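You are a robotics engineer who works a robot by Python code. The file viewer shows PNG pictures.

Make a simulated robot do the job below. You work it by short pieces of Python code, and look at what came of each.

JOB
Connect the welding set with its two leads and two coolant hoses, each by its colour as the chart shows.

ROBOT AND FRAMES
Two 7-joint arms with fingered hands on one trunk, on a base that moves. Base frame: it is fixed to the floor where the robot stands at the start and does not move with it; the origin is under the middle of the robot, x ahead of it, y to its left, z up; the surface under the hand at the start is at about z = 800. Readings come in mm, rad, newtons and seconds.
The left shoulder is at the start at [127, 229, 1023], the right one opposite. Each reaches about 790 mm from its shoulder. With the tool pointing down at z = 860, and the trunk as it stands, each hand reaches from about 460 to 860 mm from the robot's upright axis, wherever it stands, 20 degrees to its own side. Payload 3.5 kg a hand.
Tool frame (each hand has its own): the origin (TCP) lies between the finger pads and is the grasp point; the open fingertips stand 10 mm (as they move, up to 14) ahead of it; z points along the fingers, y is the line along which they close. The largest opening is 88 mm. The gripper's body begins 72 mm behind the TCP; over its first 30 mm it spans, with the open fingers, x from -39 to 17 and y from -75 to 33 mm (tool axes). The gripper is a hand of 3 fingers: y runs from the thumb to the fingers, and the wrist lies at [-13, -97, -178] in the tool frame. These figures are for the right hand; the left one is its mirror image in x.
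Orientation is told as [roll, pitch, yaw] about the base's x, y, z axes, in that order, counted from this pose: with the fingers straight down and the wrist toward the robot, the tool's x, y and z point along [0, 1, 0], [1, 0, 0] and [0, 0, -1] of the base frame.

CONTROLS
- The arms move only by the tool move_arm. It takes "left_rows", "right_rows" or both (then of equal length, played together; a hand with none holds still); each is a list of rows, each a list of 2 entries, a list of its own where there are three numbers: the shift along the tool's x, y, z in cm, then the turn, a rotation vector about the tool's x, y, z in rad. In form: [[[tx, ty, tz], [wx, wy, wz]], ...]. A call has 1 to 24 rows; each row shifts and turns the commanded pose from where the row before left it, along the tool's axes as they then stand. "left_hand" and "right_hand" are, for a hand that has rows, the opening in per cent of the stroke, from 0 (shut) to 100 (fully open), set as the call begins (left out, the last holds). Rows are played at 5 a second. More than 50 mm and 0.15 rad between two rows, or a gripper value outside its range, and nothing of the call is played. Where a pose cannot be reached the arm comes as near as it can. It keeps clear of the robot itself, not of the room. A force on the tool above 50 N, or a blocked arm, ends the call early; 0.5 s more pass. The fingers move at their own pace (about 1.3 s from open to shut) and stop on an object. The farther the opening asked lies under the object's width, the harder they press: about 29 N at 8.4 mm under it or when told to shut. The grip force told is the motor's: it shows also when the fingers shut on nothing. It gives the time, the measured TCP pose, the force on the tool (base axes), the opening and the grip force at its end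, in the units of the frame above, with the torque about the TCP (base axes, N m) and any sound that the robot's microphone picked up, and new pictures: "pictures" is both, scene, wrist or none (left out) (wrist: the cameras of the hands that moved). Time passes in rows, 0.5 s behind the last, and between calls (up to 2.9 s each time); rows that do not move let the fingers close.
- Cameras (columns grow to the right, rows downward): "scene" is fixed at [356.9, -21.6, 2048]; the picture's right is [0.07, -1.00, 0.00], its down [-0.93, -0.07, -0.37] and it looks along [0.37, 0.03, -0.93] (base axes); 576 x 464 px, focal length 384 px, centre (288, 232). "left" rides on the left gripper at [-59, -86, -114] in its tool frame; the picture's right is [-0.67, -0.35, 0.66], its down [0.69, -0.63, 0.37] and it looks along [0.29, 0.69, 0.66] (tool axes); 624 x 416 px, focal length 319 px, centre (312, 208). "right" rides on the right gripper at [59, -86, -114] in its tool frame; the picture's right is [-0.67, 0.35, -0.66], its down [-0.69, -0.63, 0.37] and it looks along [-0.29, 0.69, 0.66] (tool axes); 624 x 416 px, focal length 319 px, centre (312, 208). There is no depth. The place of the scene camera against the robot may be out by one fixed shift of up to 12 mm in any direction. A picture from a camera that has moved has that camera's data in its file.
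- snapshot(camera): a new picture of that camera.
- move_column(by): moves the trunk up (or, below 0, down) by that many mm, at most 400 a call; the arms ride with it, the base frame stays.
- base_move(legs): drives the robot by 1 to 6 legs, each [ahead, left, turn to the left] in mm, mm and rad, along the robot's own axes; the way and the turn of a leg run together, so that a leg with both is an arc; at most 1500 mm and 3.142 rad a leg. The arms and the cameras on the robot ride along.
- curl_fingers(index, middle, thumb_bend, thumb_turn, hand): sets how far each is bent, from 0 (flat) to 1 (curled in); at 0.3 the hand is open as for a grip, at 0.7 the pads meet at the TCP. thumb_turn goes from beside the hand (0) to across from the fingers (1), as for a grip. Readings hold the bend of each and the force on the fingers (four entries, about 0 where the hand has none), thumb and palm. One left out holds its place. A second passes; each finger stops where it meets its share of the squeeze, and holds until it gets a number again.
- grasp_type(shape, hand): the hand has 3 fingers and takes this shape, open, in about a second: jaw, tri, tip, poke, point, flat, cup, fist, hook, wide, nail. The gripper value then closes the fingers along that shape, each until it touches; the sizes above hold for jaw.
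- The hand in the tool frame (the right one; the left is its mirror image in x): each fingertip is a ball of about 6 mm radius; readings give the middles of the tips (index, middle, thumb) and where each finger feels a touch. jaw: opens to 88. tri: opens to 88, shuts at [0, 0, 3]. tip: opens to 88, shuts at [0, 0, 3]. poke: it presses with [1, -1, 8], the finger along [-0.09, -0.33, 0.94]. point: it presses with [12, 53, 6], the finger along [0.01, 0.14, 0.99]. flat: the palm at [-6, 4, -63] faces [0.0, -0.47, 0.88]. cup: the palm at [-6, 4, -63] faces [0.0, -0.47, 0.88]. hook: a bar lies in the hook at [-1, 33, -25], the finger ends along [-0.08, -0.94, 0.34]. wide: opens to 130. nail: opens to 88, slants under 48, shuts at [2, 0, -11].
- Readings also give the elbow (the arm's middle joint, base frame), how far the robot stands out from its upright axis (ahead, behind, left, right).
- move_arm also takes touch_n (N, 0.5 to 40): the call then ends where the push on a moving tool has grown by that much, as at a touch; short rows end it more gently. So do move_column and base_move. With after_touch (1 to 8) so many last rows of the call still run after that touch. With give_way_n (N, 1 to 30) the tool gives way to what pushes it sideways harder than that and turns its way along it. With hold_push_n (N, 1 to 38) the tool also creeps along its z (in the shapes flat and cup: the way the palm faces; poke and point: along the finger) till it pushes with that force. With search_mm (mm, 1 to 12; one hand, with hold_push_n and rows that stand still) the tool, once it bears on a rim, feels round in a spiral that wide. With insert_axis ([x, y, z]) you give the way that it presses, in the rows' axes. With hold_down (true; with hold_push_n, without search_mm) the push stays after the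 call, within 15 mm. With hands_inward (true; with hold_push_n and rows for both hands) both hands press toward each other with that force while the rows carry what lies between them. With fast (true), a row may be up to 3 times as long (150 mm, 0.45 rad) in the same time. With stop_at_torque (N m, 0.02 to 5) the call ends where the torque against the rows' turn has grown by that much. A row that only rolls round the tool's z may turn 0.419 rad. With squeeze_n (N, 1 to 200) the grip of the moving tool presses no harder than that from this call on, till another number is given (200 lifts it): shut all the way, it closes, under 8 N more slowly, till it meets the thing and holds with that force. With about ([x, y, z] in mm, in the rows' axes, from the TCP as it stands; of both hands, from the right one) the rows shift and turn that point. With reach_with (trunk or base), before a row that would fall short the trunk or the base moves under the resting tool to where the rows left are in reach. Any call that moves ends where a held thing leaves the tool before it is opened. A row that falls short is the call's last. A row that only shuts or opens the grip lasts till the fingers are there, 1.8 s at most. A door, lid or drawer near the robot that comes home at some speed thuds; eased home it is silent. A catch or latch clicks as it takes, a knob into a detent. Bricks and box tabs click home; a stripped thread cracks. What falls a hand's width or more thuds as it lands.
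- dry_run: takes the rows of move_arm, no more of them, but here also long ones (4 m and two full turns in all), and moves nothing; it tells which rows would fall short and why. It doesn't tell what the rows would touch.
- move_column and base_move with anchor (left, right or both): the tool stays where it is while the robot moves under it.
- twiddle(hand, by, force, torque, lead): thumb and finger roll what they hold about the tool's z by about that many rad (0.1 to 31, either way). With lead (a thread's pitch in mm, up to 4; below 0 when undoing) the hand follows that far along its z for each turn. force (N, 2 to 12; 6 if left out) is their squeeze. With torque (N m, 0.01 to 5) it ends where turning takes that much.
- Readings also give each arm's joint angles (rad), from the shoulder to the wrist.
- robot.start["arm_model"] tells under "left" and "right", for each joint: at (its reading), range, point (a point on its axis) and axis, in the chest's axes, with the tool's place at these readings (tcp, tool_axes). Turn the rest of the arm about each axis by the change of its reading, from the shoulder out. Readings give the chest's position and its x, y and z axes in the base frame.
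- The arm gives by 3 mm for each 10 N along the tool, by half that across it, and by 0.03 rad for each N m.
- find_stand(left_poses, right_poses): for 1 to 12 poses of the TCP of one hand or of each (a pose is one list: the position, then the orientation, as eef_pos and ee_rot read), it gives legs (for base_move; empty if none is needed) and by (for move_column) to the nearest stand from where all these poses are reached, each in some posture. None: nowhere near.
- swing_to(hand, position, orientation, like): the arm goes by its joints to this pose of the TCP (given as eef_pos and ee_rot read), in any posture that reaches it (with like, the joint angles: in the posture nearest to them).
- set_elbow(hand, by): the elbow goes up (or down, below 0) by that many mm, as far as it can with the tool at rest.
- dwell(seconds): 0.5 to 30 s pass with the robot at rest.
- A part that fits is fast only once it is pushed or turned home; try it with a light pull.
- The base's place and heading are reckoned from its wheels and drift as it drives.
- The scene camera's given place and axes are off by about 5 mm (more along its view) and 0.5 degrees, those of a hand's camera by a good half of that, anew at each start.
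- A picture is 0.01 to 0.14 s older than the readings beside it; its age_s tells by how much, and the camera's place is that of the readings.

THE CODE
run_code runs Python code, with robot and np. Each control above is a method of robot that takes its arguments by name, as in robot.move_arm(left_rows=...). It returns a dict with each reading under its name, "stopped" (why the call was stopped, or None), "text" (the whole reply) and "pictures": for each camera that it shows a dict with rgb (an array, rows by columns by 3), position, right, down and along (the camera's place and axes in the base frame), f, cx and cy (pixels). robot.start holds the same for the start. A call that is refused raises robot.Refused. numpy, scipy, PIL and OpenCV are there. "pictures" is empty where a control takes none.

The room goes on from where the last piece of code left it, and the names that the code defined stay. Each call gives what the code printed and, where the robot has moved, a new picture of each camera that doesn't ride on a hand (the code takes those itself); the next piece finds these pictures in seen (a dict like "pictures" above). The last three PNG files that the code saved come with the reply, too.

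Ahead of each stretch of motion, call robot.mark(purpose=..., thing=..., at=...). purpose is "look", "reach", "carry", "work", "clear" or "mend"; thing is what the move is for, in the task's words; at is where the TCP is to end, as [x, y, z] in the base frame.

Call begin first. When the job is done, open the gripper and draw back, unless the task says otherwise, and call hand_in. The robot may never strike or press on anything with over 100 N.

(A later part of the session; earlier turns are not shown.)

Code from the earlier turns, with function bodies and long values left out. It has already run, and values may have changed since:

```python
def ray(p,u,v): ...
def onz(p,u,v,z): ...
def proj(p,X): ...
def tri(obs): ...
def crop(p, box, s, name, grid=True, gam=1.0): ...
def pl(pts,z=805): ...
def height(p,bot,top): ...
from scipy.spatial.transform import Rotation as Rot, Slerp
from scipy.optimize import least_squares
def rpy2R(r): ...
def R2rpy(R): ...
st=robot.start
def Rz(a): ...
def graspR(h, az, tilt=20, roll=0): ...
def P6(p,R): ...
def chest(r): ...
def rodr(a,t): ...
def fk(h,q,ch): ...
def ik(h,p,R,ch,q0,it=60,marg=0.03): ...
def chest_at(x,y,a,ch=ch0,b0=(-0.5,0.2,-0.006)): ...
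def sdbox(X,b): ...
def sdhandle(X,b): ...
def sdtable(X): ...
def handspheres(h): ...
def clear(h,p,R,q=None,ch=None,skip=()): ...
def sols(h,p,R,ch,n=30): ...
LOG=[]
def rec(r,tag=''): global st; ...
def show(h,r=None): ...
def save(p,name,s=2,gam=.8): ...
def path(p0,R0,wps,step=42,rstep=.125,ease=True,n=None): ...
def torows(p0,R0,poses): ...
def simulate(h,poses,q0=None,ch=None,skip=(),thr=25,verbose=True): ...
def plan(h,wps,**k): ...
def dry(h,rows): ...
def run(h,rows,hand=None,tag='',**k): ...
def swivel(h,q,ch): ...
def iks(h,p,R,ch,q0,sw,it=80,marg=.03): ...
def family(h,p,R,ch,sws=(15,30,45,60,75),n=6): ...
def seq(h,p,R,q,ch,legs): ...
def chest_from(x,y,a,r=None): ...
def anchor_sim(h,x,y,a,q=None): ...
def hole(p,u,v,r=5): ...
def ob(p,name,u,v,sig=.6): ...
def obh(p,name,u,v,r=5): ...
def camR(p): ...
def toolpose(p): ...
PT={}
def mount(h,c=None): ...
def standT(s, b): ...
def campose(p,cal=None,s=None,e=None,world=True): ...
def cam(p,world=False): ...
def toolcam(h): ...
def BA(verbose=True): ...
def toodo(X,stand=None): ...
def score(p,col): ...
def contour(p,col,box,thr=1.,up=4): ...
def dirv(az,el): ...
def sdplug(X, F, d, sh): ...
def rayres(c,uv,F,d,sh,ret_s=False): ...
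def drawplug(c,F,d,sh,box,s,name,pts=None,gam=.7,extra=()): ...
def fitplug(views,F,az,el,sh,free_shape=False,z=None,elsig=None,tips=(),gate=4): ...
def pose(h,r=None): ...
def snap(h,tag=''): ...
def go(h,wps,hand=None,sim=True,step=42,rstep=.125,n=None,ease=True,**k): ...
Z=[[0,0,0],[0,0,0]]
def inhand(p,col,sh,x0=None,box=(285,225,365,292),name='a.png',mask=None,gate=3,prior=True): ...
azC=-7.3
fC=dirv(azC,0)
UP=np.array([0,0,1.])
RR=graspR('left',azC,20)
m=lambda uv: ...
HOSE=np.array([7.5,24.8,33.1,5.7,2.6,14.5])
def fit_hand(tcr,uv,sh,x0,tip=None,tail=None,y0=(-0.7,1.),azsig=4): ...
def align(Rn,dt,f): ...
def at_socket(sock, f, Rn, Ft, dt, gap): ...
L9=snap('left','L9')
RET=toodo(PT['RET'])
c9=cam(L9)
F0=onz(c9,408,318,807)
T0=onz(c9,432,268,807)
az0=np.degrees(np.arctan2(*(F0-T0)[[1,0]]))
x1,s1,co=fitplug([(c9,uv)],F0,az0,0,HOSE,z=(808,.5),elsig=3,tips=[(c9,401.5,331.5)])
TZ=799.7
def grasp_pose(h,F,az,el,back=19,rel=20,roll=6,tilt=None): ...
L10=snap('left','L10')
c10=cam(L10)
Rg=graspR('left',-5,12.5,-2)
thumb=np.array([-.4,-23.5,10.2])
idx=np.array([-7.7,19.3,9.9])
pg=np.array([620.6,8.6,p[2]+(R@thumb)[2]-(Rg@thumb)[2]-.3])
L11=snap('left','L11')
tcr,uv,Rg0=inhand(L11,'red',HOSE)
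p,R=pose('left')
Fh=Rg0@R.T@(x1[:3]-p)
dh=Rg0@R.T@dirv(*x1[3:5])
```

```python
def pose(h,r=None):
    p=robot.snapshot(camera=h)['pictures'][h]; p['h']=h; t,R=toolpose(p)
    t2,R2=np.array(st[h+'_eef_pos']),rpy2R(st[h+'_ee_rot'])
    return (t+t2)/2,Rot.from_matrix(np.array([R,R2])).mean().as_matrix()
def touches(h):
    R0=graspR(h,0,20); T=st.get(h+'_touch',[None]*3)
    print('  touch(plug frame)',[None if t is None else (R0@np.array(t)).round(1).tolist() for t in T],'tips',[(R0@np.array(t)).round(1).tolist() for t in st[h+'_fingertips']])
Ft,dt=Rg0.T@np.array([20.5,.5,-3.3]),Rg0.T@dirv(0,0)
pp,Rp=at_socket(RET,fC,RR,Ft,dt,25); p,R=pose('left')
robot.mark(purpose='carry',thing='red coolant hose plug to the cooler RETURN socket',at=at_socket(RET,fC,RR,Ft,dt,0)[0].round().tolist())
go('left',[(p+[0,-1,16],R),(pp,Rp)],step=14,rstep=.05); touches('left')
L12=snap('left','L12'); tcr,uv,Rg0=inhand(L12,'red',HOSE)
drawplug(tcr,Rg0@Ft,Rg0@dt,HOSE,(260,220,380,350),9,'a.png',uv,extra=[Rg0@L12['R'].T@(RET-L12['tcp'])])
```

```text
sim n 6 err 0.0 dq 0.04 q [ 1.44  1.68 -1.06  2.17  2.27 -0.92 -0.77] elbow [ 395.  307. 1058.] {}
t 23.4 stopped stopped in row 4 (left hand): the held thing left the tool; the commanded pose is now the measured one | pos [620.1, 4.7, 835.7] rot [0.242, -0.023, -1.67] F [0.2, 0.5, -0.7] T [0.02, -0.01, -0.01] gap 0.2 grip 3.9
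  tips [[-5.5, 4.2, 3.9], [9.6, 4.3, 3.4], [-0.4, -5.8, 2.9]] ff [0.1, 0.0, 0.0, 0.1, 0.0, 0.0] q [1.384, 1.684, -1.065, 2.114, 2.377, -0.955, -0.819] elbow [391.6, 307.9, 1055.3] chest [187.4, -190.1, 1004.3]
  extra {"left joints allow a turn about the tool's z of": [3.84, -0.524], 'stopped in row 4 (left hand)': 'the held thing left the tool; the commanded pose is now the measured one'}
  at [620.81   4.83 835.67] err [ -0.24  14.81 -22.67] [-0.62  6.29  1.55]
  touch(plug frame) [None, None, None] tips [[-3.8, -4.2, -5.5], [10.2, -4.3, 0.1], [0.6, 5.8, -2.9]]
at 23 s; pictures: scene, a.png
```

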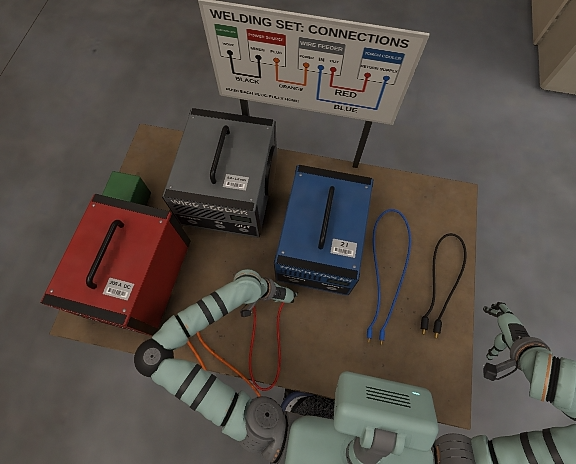

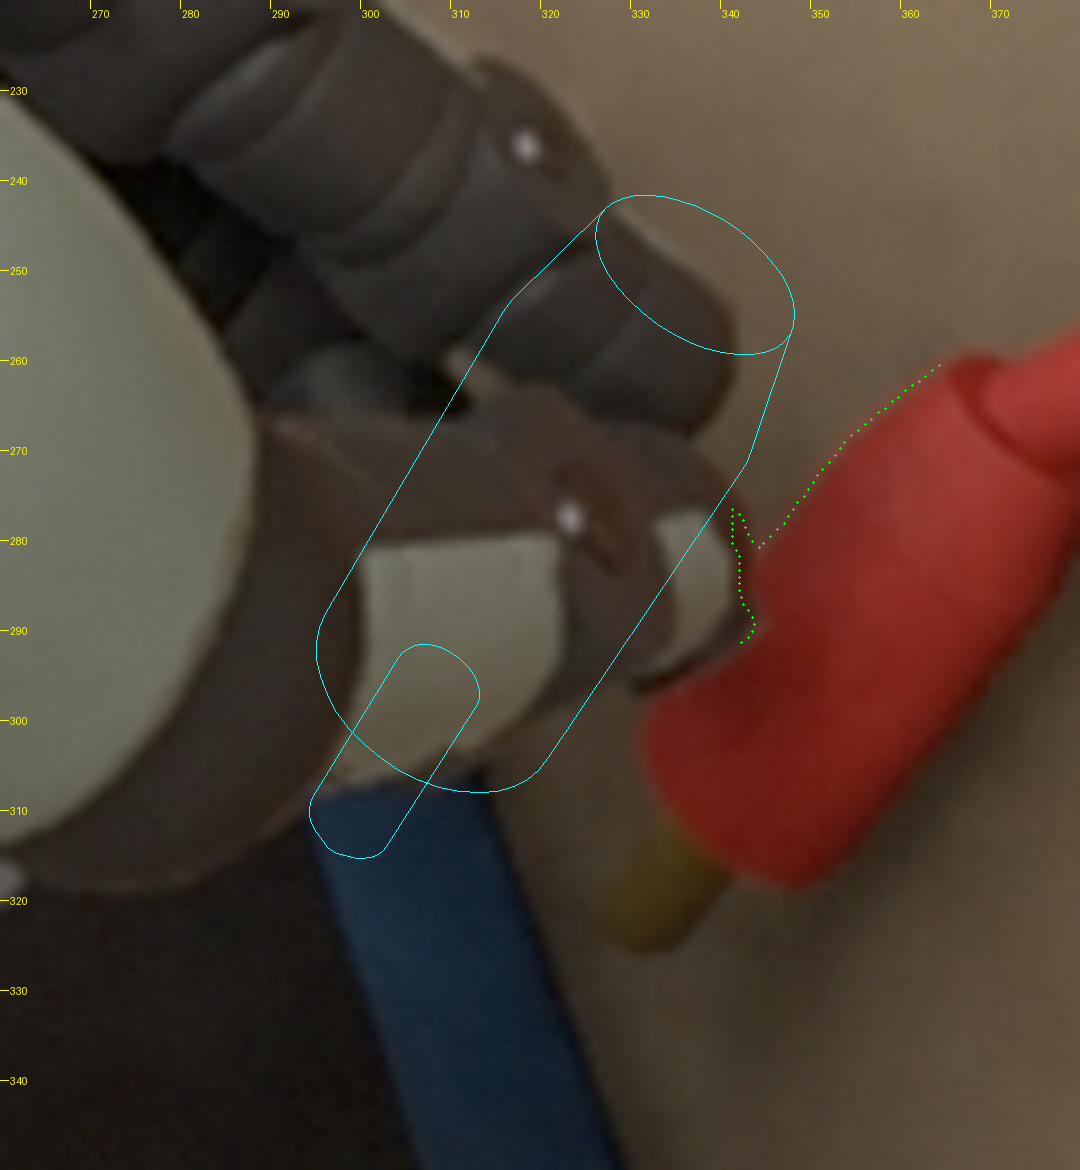

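```python
print(LOG[-2][1]['text']); 
robot.mark(purpose='mend',thing='red coolant hose plug, gripped anew',at=[621,8,806])
r=rec(robot.grasp_type(shape='nail',hand='left')); show('left'); print(st['left_bend'])
L13=snap('left','L13'); save(L13,'a.png')
```

```text
t: 22.2
left_eef_pos: [619.2, 7.4, 810.9]
left_ee_rot: [0.22, -0.038, -1.653]
left_wrist_force: [-0.9, -1.0, 5.1]
left_mean force: [-0.74, -1.48, 6.33]
left_wrist_torque: [-0.08, 0.03, 0.0]
left_finger_gap: 9.4
left_gripper_force: 9.8
left_shape: jaw
left_bend: [0.65, 0.66, 0.65, 1.0]
left_finger forces: [11.6, 2.6, 0.1, 0.0, 9.2, 0.0]
left_fingertips: [[-4.6, 11.0, 4.2], [8.9, 10.4, 3.8], [0.0, -12.0, 2.3]]
left_touch: [[-5.6, 9.0, 6.2], [8.4, 6.1, 4.2], [0.2, -8.4, 3.1]]
left_joint angles: [1.34, 1.669, -1.101, 2.096, 2.361, -0.897, -0.873]
left_elbow: [396.1, 306.7, 1045.2]
right_eef_pos: [500.4, -446.9, 1185.2]
right_ee_rot: [0.003, 0.001, -0.087]
right_wrist_force: [0.2, 0.3, 0.7]
right_mean force: [0.25, 0.27, -0.02]
right_wrist_torque: [-0.01, 0.01, -0.02]
right_finger_gap: 87.4
right_gripper_force: 0.1
right_shape: jaw
right_bend: [0.3, 0.3, 0.3, 0.97]
right_finger forces: [0.1, 0.0, 0.0, 0.0, 0.1, 0.0]
right_fingertips: [[4.7, 49.3, 1.7], [-8.9, 49.9, 2.8], [-0.6, -50.1, 1.1]]
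right_joint angles: [2.749, 1.539, -1.29, 1.913, -2.108, 2.358, -3.002]
right_elbow: [300.9, -661.0, 1193.0]
left joints allow a turn about the tool's z of: [3.84, -0.524]
trunk travel left (down, up): [-96.0, 359.0]
robot x, y, heading: [115.1, -186.1, -0.091]
stands out: [516.0, 256.0, 587.0, 524.0]
chest position: [186.6, -190.3, 1003.0]
chest axes: [[0.9391, -0.0812, -0.334], [0.0863, 0.9963, 0.0002], [0.3327, -0.029, 0.9426]]
t 24.3 stopped None | pos [619.7, 4.6, 836.0] rot [0.242, -0.023, -1.67] F [-0.6, -0.3, 0.0] T [0.01, 0.0, -0.02] gap 79.5 grip 0.1
  tips [[-0.9, 43.7, 2.7], [7.1, -4.7, -38.6], [0.3, -47.2, 1.6]] ff [0.1, 0.0, 0.0, 0.0, 0.1, 0.0] q [1.384, 1.686, -1.065, 2.114, 2.375, -0.955, -0.819] elbow [391.6, 307.9, 1055.3] chest [187.0, -190.3, 1004.4]
[0.33, 0.92, 0.34, 0.98]
at 24 s; pictures: scene, a.png
```

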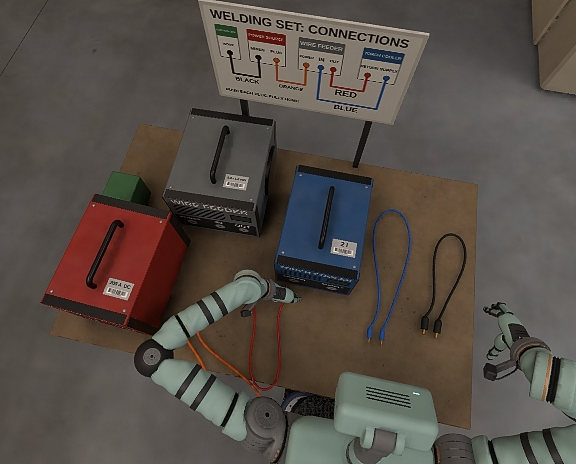

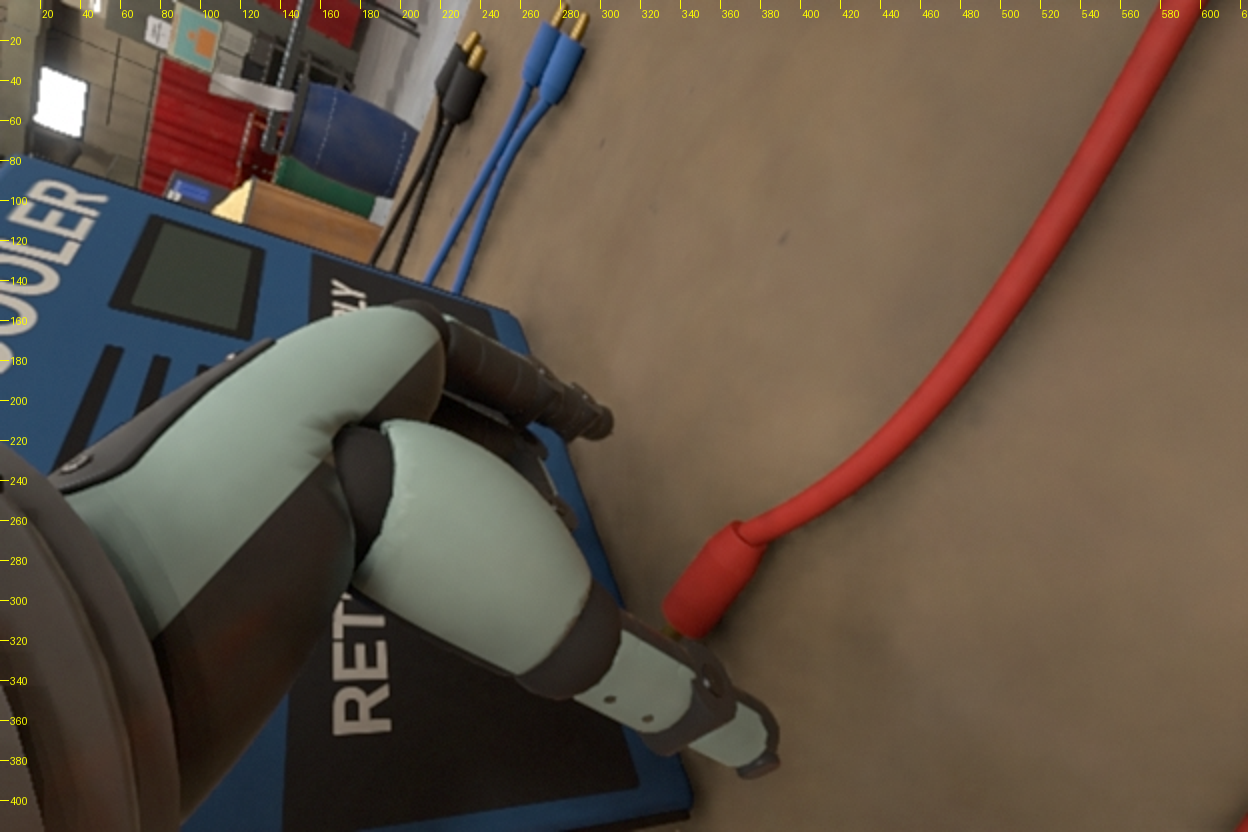

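```python
c13=cam(L13); uv=contour(L13,'red',(325,250,390,322))
x1,s1,co=fitplug([(c13,uv)],[641,7,807],-5,-4,HOSE,z=(807.6,.5),elsig=3); print(x1,co)
Rg=graspR('left',x1[3],21,0); G=x1[:3]-dirv(*x1[3:5])*17; print(G)
go('left',[([G[0]-1,G[1],822],Rg)],hand=30,n=4,sim=False); touches('left'); print(st['left_bend'])
L14=snap('left','L14'); c14=cam(L14)
drawplug(c14,x1[:3],dirv(*x1[3:5]),HOSE,(240,170,400,350),6,'a.png',extra=[L14['tcp']]+[L14['tcp']+L14['R']@t for t in L14['tips']])
```

```text
[645.29   7.35 807.12  -3.74  -1.8 ] 2.589374896444677
[628.33   8.46 807.66]
t 25.9 stopped None | pos [628.2, 9.7, 822.7] rot [0.367, -0.001, -1.636] F [-0.1, -0.3, -0.2] T [-0.02, 0.0, 0.02] gap 33.7 grip 0.0
  tips [[-1.3, 19.3, -10.1], [6.7, -3.1, -39.9], [-0.6, -22.0, -11.6]] ff [0.0, 0.0, 0.0, 0.0, 0.0, 0.0] q [1.323, 1.723, -1.072, 2.183, 2.169, -0.77, -0.833] elbow [381.1, 315.9, 1054.0] chest [187.0, -190.3, 1004.4]
  extra {"left joints allow a turn about the tool's z of": [4.014, -0.349]}
  at [627.71   9.86 822.21] err [0.38 1.4  0.21] [-0.07 -0.01  0.04]
  touch(plug frame) [None, None, None] tips [[-4.7, -19.3, 9.0], [-7.4, 3.1, 39.8], [-4.5, 22.0, 10.7]]
[0.69, 0.93, 0.4, 1.0]
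at 26 s; pictures: scene, a.png
```

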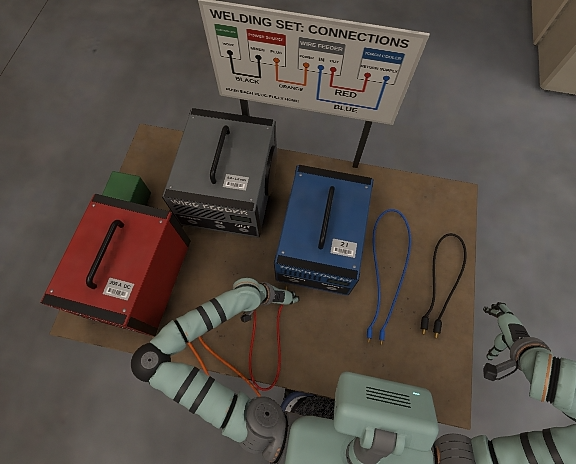

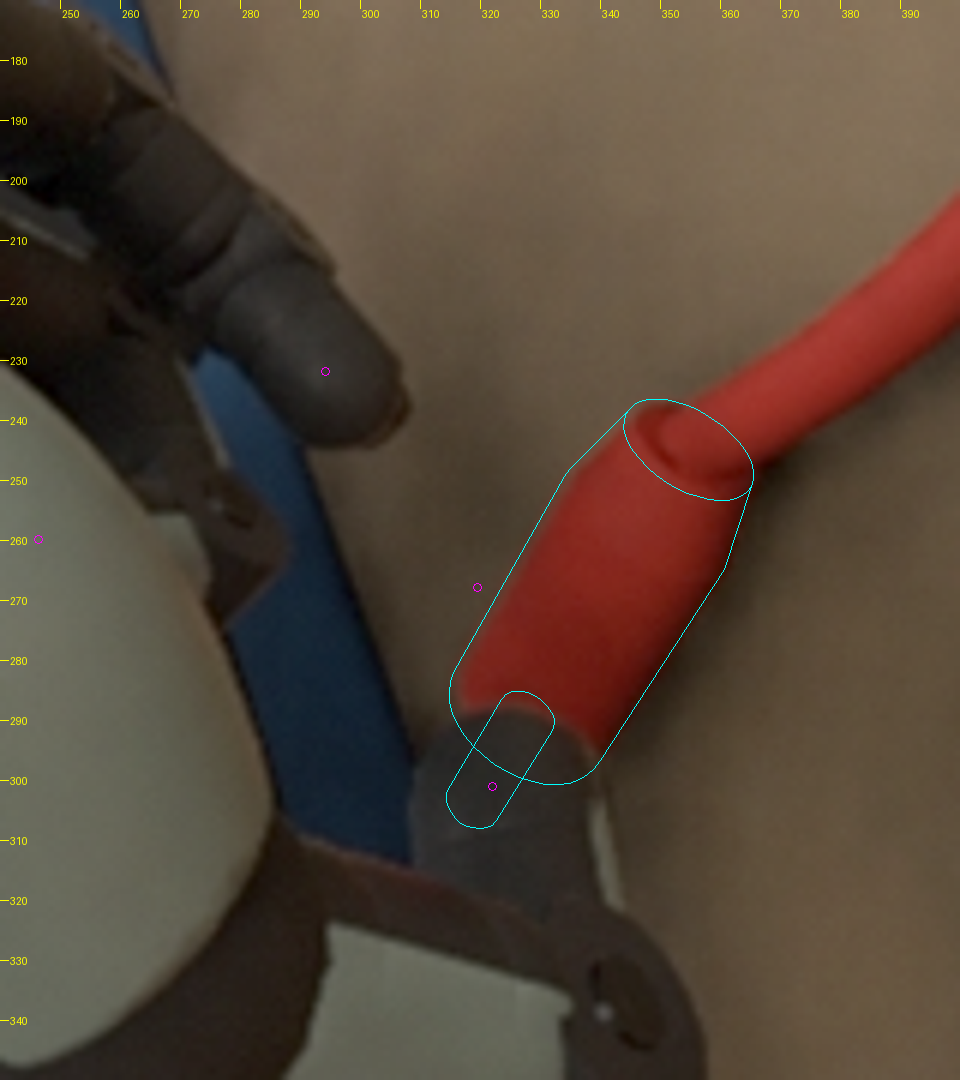

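```python
uv=contour(L14,'red',(305,232,372,286))
x1,s1,co=fitplug([(c13,contour(L13,'red',(325,250,390,322))),(c14,uv)],x1[:3],x1[3],x1[4],HOSE,z=(807.4,.5),elsig=3); print(x1,co)
MID=np.array([-.8,-1.2,-10.8])
G=x1[:3]-dirv(*x1[3:5])*17.5; pg=G-Rg@MID; print(G,pg)
go('left',[(pg+[0,0,6],Rg),(pg+[0,0,1.5],Rg)],n=4,sim=False); touches('left')
run('left',[Z,Z,Z],hold_push_n=4); touches('left'); print(pose('left')[0])
L15=snap('left','L15'); c15=cam(L15)
drawplug(c15,x1[:3],dirv(*x1[3:5]),HOSE,(240,170,400,350),6,'a.png',extra=[L15['tcp']]+[L15['tcp']+L15['R']@t for t in L15['tips']])
```

```text
[645.86   6.98 806.57  -3.07  -0.43] 6.662235018570366
[628.38   7.92 806.7 ] [632.91   6.42 796.91]
t 27.4 stopped None | pos [633.2, 3.7, 798.4] rot [0.367, -0.001, -1.636] F [0.4, 0.4, -1.1] T [0.01, -0.02, 0.04] gap 27.1 grip 0.1
  tips [[-1.5, 18.9, -11.1], [6.7, -3.1, -39.9], [-1.1, -19.8, -11.2]] ff [0.0, 0.0, 0.0, 0.0, 0.0, 0.0] q [1.292, 1.665, -1.094, 2.161, 2.084, -0.731, -0.82] elbow [394.6, 308.5, 1042.3] chest [187.0, -190.3, 1004.4]
  extra {"left joints allow a turn about the tool's z of": [3.84, -0.349]}
  at [633.18   3.54 798.11] err [ 0.27 -2.88 -0.3 ] [-0.11  0.    0.03]
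  touch(plug frame) [None, None, None] tips [[-5.2, -18.9, 9.9], [-7.4, 3.1, 39.8], [-4.9, 19.8, 10.1]]
t 28.3 stopped None | pos [634.3, 5.1, 797.2] rot [0.367, -0.003, -1.636] F [0.6, -0.1, 3.1] T [-0.02, 0.03, -0.02] gap 27.4 grip 0.0
  tips [[-1.5, 18.9, -11.1], [6.7, -3.1, -39.9], [-0.6, -20.3, -11.6]] ff [3.0, 0.0, 0.1, 0.0, 0.3, 0.1] q [1.288, 1.66, -1.094, 2.155, 2.084, -0.731, -0.824] elbow [394.9, 308.0, 1040.5] chest [186.6, -190.2, 1003.9]
  extra {'left_mean force': [0.45, 0.24, 1.94], 'left_touch': [[-3.7, 16.5, -5.2], None, None], 'right_mean force': [0.27, 0.01, -0.27], "left joints allow a turn about the tool's z of": [3.84, -0.349]}
  touch(plug frame) [[-5.3, -16.5, 3.6], None, None] tips [[-5.2, -18.9, 9.9], [-7.4, 3.1, 39.8], [-4.5, 20.3, 10.7]]
[634.1    4.65 797.42]
at 28 s; pictures: scene, a.png
```

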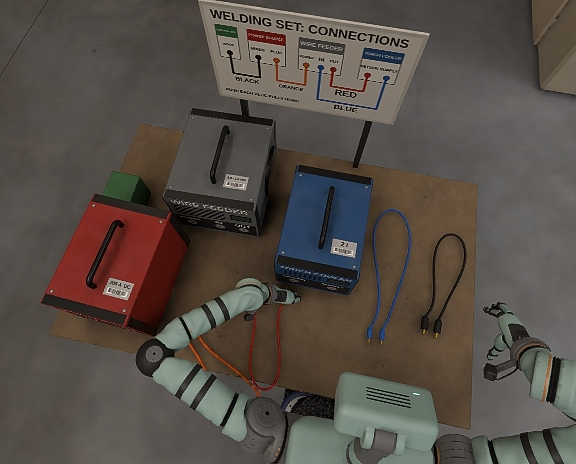

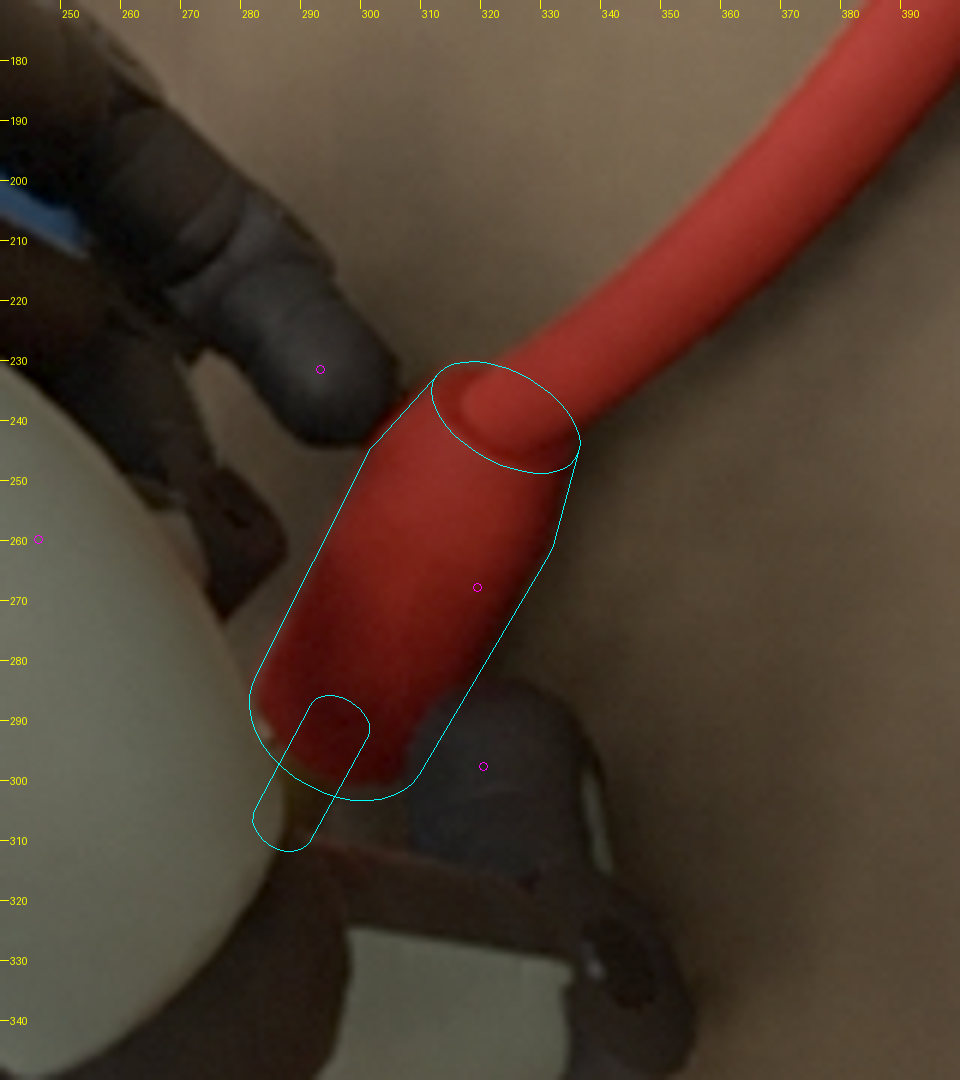

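```python
run('left',[Z,Z,Z],hand=0,squeeze_n=12,hold_push_n=4); touches('left'); print(pose('left')[0],st['left_bend'])
L16=snap('left','L16'); tcr,uv,Rg0=inhand(L16,'red',HOSE,box=(270,215,350,325))
p,R=pose('left'); Fh=Rg0@R.T@(x1[:3]-p); dh=Rg0@R.T@dirv(*x1[3:5]); print(Fh,dh)
drawplug(tcr,Fh,dh,HOSE,(240,190,380,350),7,'a.png',uv,extra=[Rg0@t for t in L16['tips']])
```

```text
t 29.6 stopped None | pos [633.7, 5.1, 796.5] rot [0.367, -0.003, -1.636] F [0.1, -2.4, 5.1] T [-0.02, 0.04, 0.02] gap 13.8 grip 4.3
  tips [[-3.3, 7.3, -10.9], [6.7, -3.1, -39.9], [-1.3, -18.7, -12.0]] ff [5.4, 0.0, 0.1, 0.0, 1.1, 0.0] q [1.29, 1.66, -1.094, 2.155, 2.082, -0.73, -0.822] elbow [394.8, 309.2, 1037.5] chest [186.5, -190.6, 1003.9]
  extra {'left_mean force': [-0.03, -1.27, 4.75], 'left_touch': [[-5.4, 4.0, -5.6], None, [-3.6, -12.6, -9.0]], 'right_mean force': [0.06, 0.14, 0.06], "left joints allow a turn about the tool's z of": [3.84, -0.349]}
  touch(plug frame) [[-7.0, -4.0, 3.4], None, [-6.5, 12.6, 7.2]] tips [[-6.8, -7.3, 9.1], [-7.4, 3.1, 39.8], [-5.3, 18.7, 10.8]]
[634.75   4.24 796.62] [0.75, 0.93, 0.5, 1.0]
[11.08  3.43  9.77] [ 1.    0.01 -0.02]
at 30 s; pictures: scene, a.png
```

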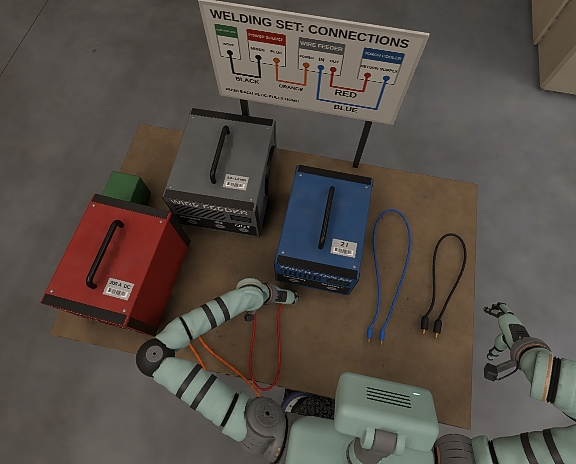

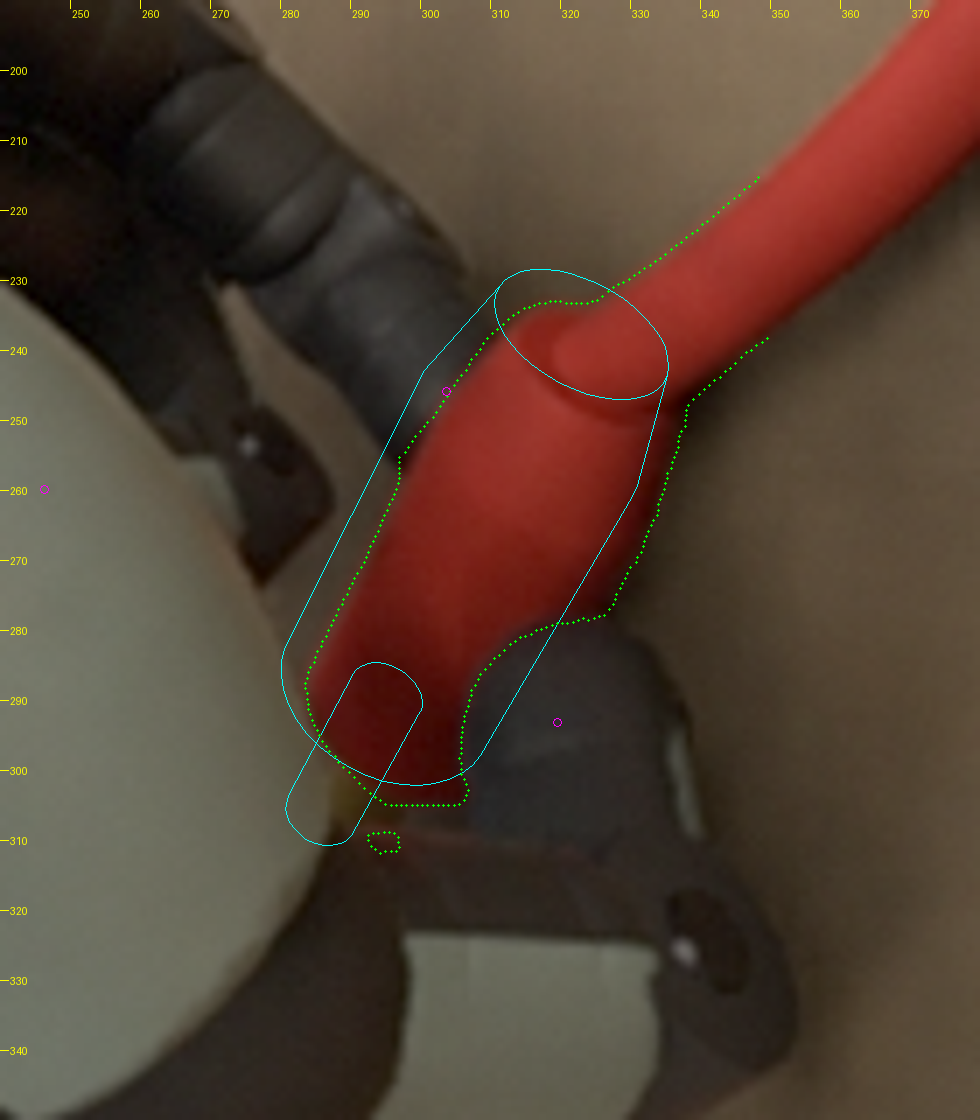

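```python
def lookhand(h,col,sh,F,d,name='a.png',tag='',box=None):
    p=snap(h,tag); bx=(270,215,350,325) if h=='left' else (274,215,354,325)
    try: tcr,uv,Rg0=inhand(p,col,sh,box=bx)
    except Exception: return p,None,None
    drawplug(tcr,F,d,sh,box or ((240,190,380,350) if h=='left' else (244,190,384,350)),7,name,uv,extra=[Rg0@t for t in p['tips']]); return p,tcr,uv
run('left',[Z,Z,Z,Z],hand=0,squeeze_n=12,hold_push_n=3); touches('left'); print(pose('left')[0],st['left_bend'])
L17,tcr,uv=lookhand('left','red',HOSE,Fh,dh)
```

```text
t 30.7 stopped None | pos [634.3, 4.1, 798.9] rot [0.365, -0.006, -1.634] F [0.7, -1.8, 3.8] T [-0.05, 0.03, 0.05] gap 8.4 grip 12.1
  tips [[-5.6, 7.5, -11.5], [7.6, -2.6, -46.8], [-2.3, -14.1, -11.7]] ff [16.4, 0.2, 0.0, 0.0, 11.5, 0.0] q [1.288, 1.663, -1.093, 2.154, 2.091, -0.733, -0.827] elbow [397.1, 309.0, 1039.1] chest [186.6, -190.5, 1003.8]
  extra {'left_mean force': [1.04, -0.65, 5.21], 'left_touch': [[-7.4, 6.2, -9.2], None, [-2.3, -9.7, -11.0]], 'right_mean force': [0.09, 0.21, 0.21], "left joints allow a turn about the tool's z of": [3.84, -0.349]}
  touch(plug frame) [[-10.1, -6.2, 6.1], None, [-5.9, 9.7, 9.5]] tips [[-9.2, -7.5, 8.9], [-8.9, 2.6, 46.6], [-6.2, 14.1, 10.2]]
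[634.57   4.46 798.23] [0.75, 0.99, 0.5, 1.0]
at 31 s; pictures: scene, a.png
```

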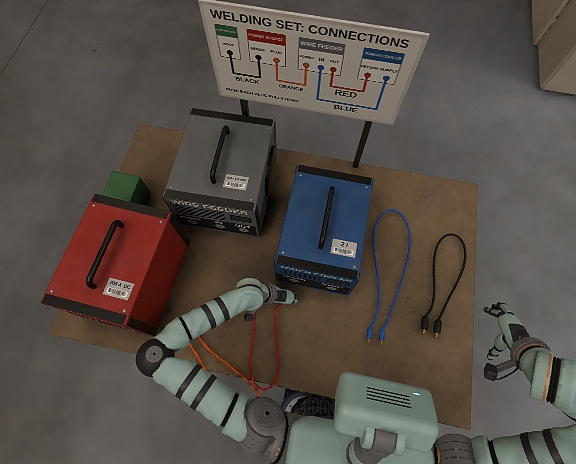

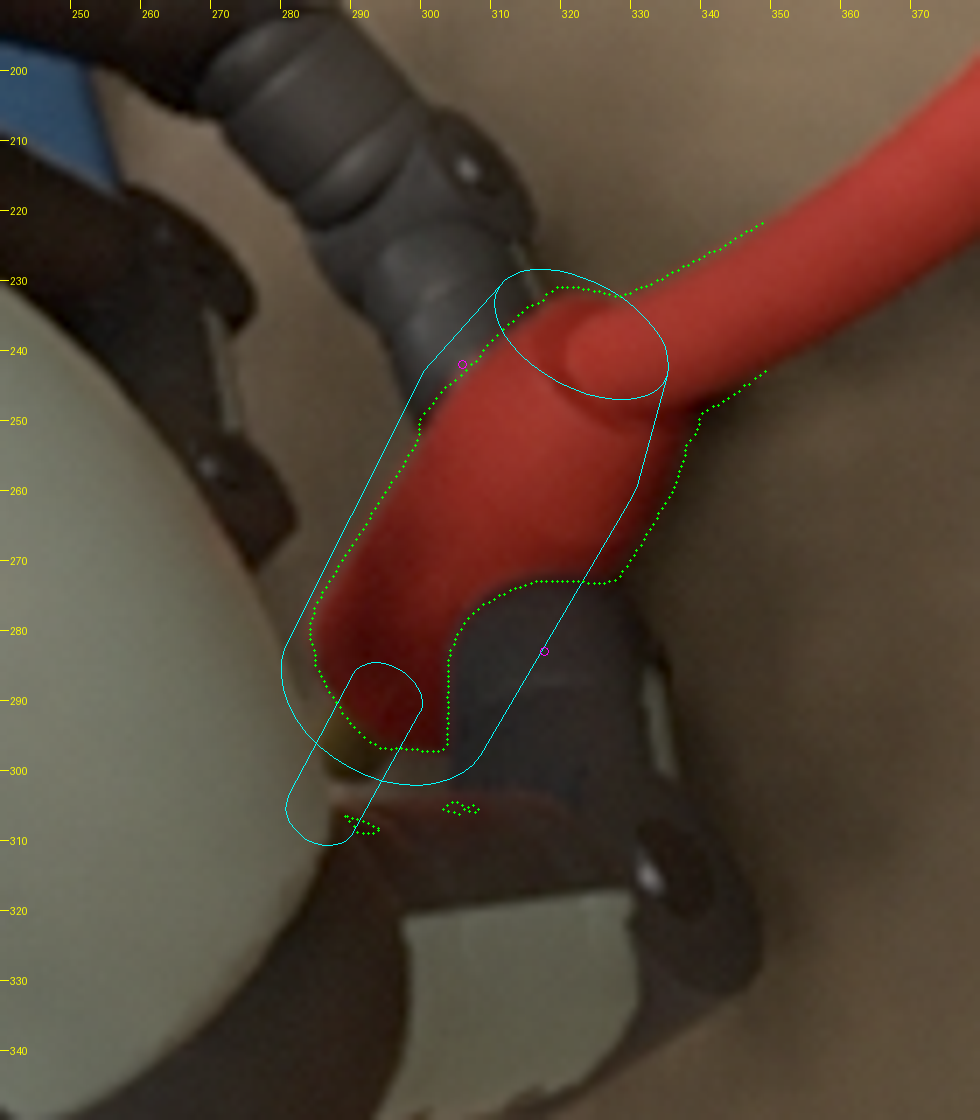

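```python
p,R=pose('left')
robot.mark(purpose='carry',thing='red coolant hose plug to the cooler RETURN socket',at=[655,-16,846])
go('left',[(p+[-1,-1,14],R),(p+[-5,-8,34],R)],step=8,sim=False); touches('left'); print(st['left_bend'])
L18,tcr,uv=lookhand('left','red',HOSE,Fh,dh)
```

```text
t 32.3 stopped None | pos [627.8, -2.9, 830.7] rot [0.366, -0.002, -1.635] F [-0.8, 0.7, 0.0] T [0.01, 0.01, -0.03] gap 7.3 grip 5.6
  tips [[-3.5, 8.3, -10.8], [5.8, -1.7, -49.3], [-3.8, -15.2, -11.1]] ff [6.5, 0.0, 0.1, 0.0, 6.6, 0.0] q [1.351, 1.689, -1.054, 2.192, 2.129, -0.803, -0.74] elbow [391.9, 307.7, 1052.1] chest [187.0, -190.1, 1003.8]
  extra {'left_touch': [[-3.7, 3.7, -10.3], None, [-2.9, -8.9, -11.4]], "left joints allow a turn about the tool's z of": [4.014, -0.349]}
  at [628.12  -3.2  830.33] err [-1.46  0.34 -1.9 ] [ 0.11 -0.07 -0.03]
  touch(plug frame) [[-7.0, -3.7, 8.4], None, [-6.6, 8.9, 9.7]] tips [[-7.0, -8.3, 9.0], [-11.4, 1.7, 48.3], [-7.4, 15.2, 9.1]]
[0.74, 1.0, 0.5, 1.0]
at 32 s; pictures: scene, a.png
```

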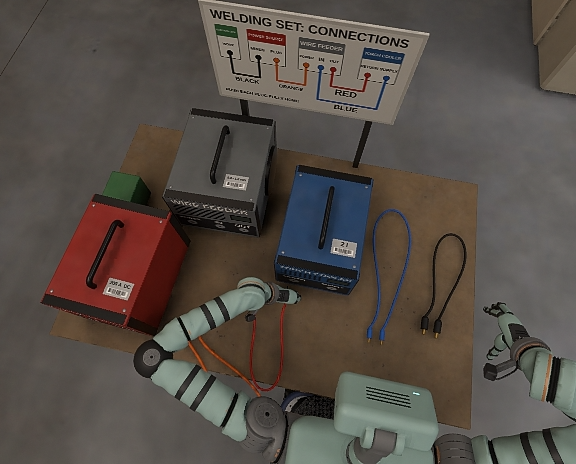

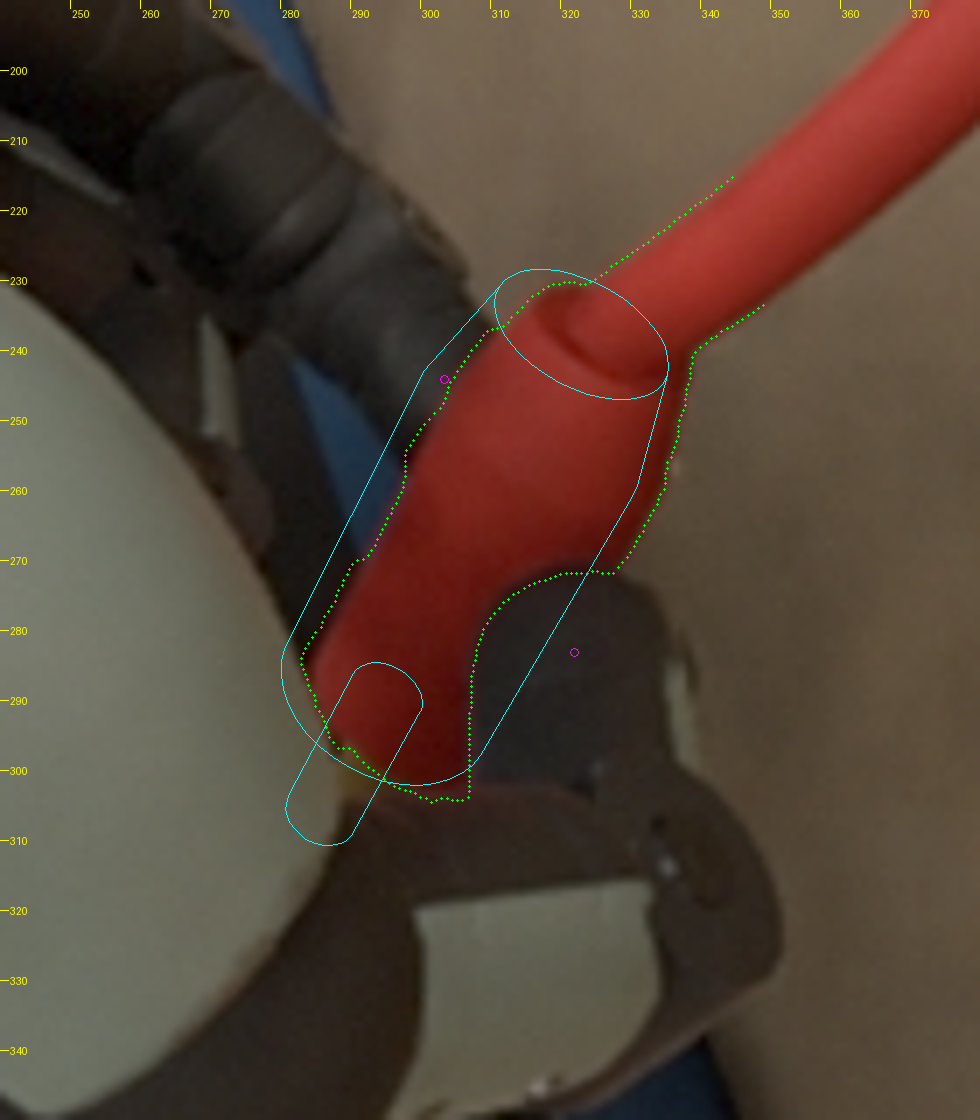

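```python
def fit_hand2(p,col,sh,x0,tail=None,tip=None,name='a.png',gate=3.,excl=None,zsig=2.,ysig=1.,mid=None,thr=1.):
    h=p['h']; bx=(270,212,352,330) if h=='left' else (272,212,354,330)
    tcr,uv,Rg0=inhand(p,col,sh,box=bx)
    if thr!=1.: uv=contour(p,col,bx,thr)
    if excl is not None: uv=uv[~excl(uv)]
    if mid is None:
        tp=p['tips']; mid=Rg0@((tp[0]+tp[2])/2)
    x=np.array(x0,float)
    for g in (gate*2.5,gate,gate*.6):
        res,s,rho=rayres(tcr,uv,x[:3],dirv(*x[3:]),sh,True); u=uv[(np.abs(res)<g)&(s<sh[2]-2.5)&(rho>sh[0]*.62)]
        def f(x):
            d=dirv(x[3],x[4]); r=[rayres(tcr,u,x[:3],d,sh)/.7/np.sqrt(max(len(u),12)/12)]
            if tip is not None: r.append((proj(tcr,x[:3]+d*(sh[5]-sh[4]))-tip)/.7)
            if tail is not None: r.append((proj(tcr,x[:3]-d*sh[2])-tail)/1.)
            c=x[:3]+d*((mid-x[:3])@d); r.append([(c[1]-mid[1])/ysig,(c[2]-mid[2])/zsig,x[3]/15,x[4]/20])
            return np.concatenate(r)
        r=least_squares(f,x,loss='soft_l1',jac='3-point'); x=r.x
    J=r.jac; print('in hand F',x[:3],'az,el',x[3:],'sd',np.sqrt(np.diag(np.linalg.inv(J.T@J))),'cost',round(r.cost,1),'n',len(u),'mid',mid,'tip',x[:3]+dirv(*x[3:])*sh[5])
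    drawplug(tcr,x[:3],dirv(*x[3:]),sh,(260,210,364,335),9,name,u)
    return x,Rg0.T@x[:3],Rg0.T@dirv(*x[3:])
thumbL=lambda uv:(uv[:,0]>304)&(uv[:,1]>270)|(uv[:,1]>301)
xh,Ft,dt=fit_hand2(L18,'red',HOSE,[11,3,9,0,0],excl=thumbL)
xh,Ft,dt=fit_hand2(L18,'red',HOSE,[11,3,9,0,0],excl=thumbL,tail=(327,237.5))
crop(L18,(260,210,364,335),9,'b.png',gam=.55)
```

```text
in hand F [11.62  3.89  8.03] az,el [ 1.67 -0.24] sd [0.94 1.01 0.78 3.31 2.72] cost 3.8 n 122 mid [-7.17  3.45  9.04] tip [26.11  4.32  7.97]
in hand F [11.48  4.17  8.2 ] az,el [2.77 0.45] sd [0.82 0.73 0.56 1.76 1.48] cost 4.0 n 124 mid [-7.17  3.45  9.04] tip [25.96  4.87  8.32]
at 32 s; pictures: a.png, b.png
```

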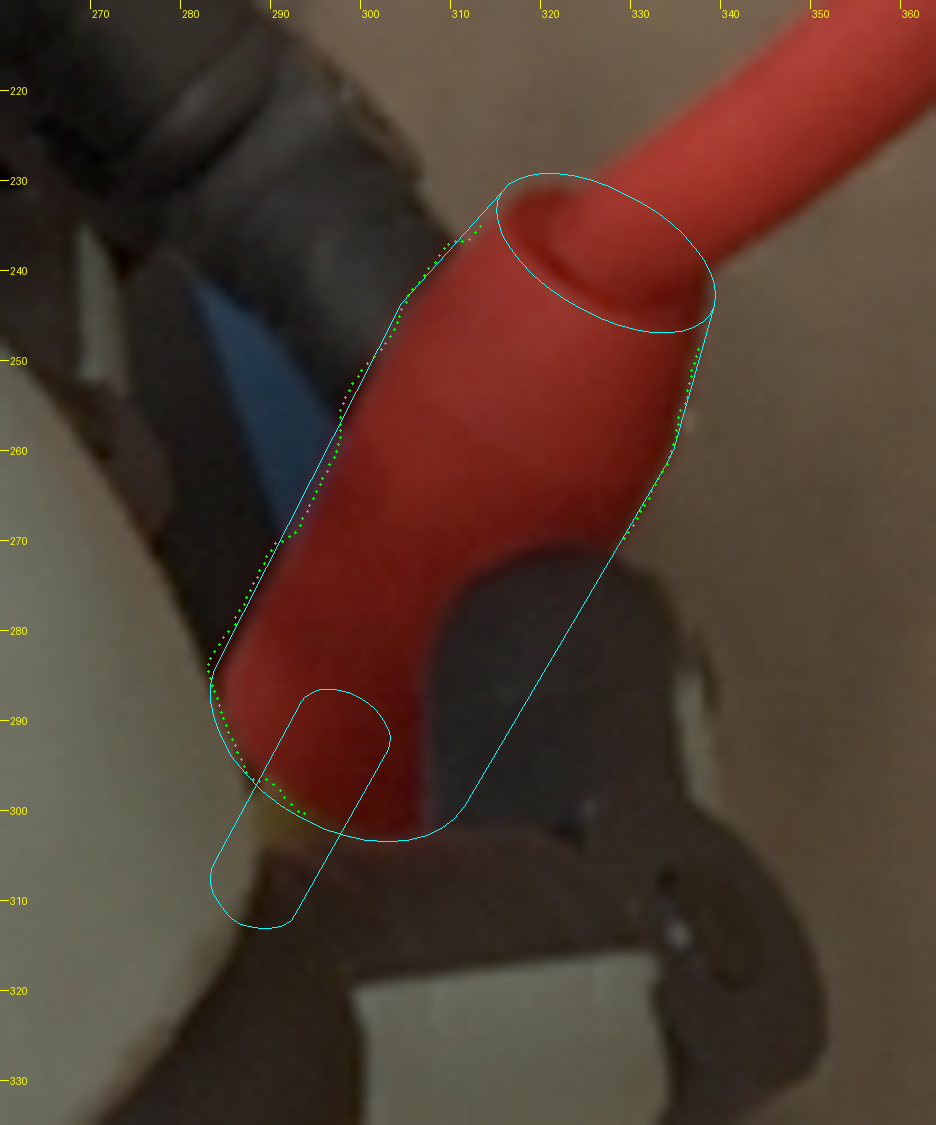

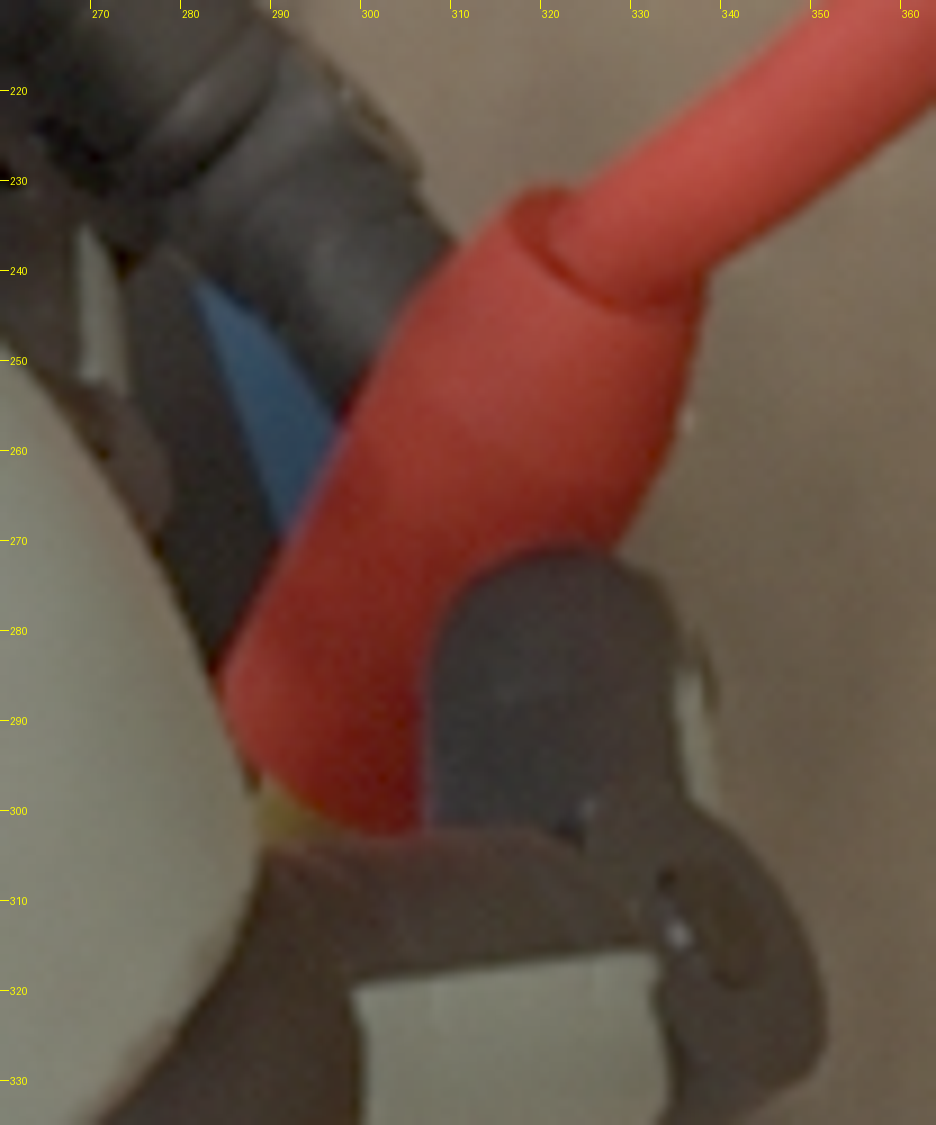

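```python
Rn=graspR('left',azC-2,22.5)
def tip_to(sock,f,R,Ft,dt,gap,sh):
    # tool position so that the pin's tip is on the socket's axis, 'gap' mm before the face
    return sock-f*gap-R@(Ft+dt*sh[5])
pp=tip_to(RET,fC,Rn,Ft,dt,7,HOSE)
go('left',[(pp,Rn)],step=8,rstep=.03,sim=False); touches('left')
L19=snap('left','L19'); xh,Ft,dt=fit_hand2(L19,'red',HOSE,xh,excl=thumbL)
def report(h,sock,f,Ft,dt,sh):
    p,R=pose(h); l=np.cross(UP,f); B=np.array([f,l,UP]); tip=p+R@(Ft+dt*sh[5]); d=B@(R@dt)
    print('  tip rel socket (in,left,up)',B@(tip-sock),'front',B@(p+R@Ft-sock),'yaw,pitch',np.degrees([np.arctan2(d[1],d[0]),np.arcsin(d[2])]),'F(in,left,up)',B@np.array(st.get(h+'_mean force',st[h+'_wrist_force'])))
report('left',RET,fC,Ft,dt,HOSE)
save(L19,'b.png'); print(proj(cam(L19),RET))
```

```text
t 33.8 stopped None | pos [633.2, -15.4, 845.7] rot [0.388, 0.002, -1.731] F [-0.4, -1.0, 0.5] T [-0.03, -0.02, -0.02] gap 8.3 grip 5.5
  tips [[-3.5, 8.3, -10.8], [5.8, -1.7, -49.3], [-1.5, -15.4, -10.9]] ff [6.5, 0.0, 0.0, 0.1, 6.5, 0.0] q [1.384, 1.648, -1.021, 2.149, 2.225, -0.89, -0.822] elbow [401.9, 303.9, 1047.1] chest [187.0, -190.1, 1003.8]
  extra {'left_touch': [[-3.1, 3.2, -9.9], None, [-1.5, -10.1, -10.8]], "left joints allow a turn about the tool's z of": [3.84, -0.524]}
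  at [634.01 -15.53 845.24] err [ 0.73 -0.49 -0.36] [0.16 0.25 0.1 ]
  touch(plug frame) [[-6.3, -3.2, 8.2], None, [-5.1, 10.1, 9.6]] tips [[-7.0, -8.3, 9.0], [-11.4, 1.7, 48.3], [-5.1, 15.4, 9.7]]
in hand F [11.5   2.98  9.17] az,el [-2.4   0.57] sd [0.94 0.91 0.7  2.52 2.23] cost 1.6 n 114 mid [-6.06  3.55  9.34] tip [25.98  2.37  9.31]
  tip rel socket (in,left,up) [-6.27 -2.87  0.51] front [-20.72  -1.78  -0.19] yaw,pitch [-4.3   2.78] F(in,left,up) [-0.27 -1.04  0.5 ]
[282.33 318.43]
at 34 s; pictures: scene, a.png, b.png
```

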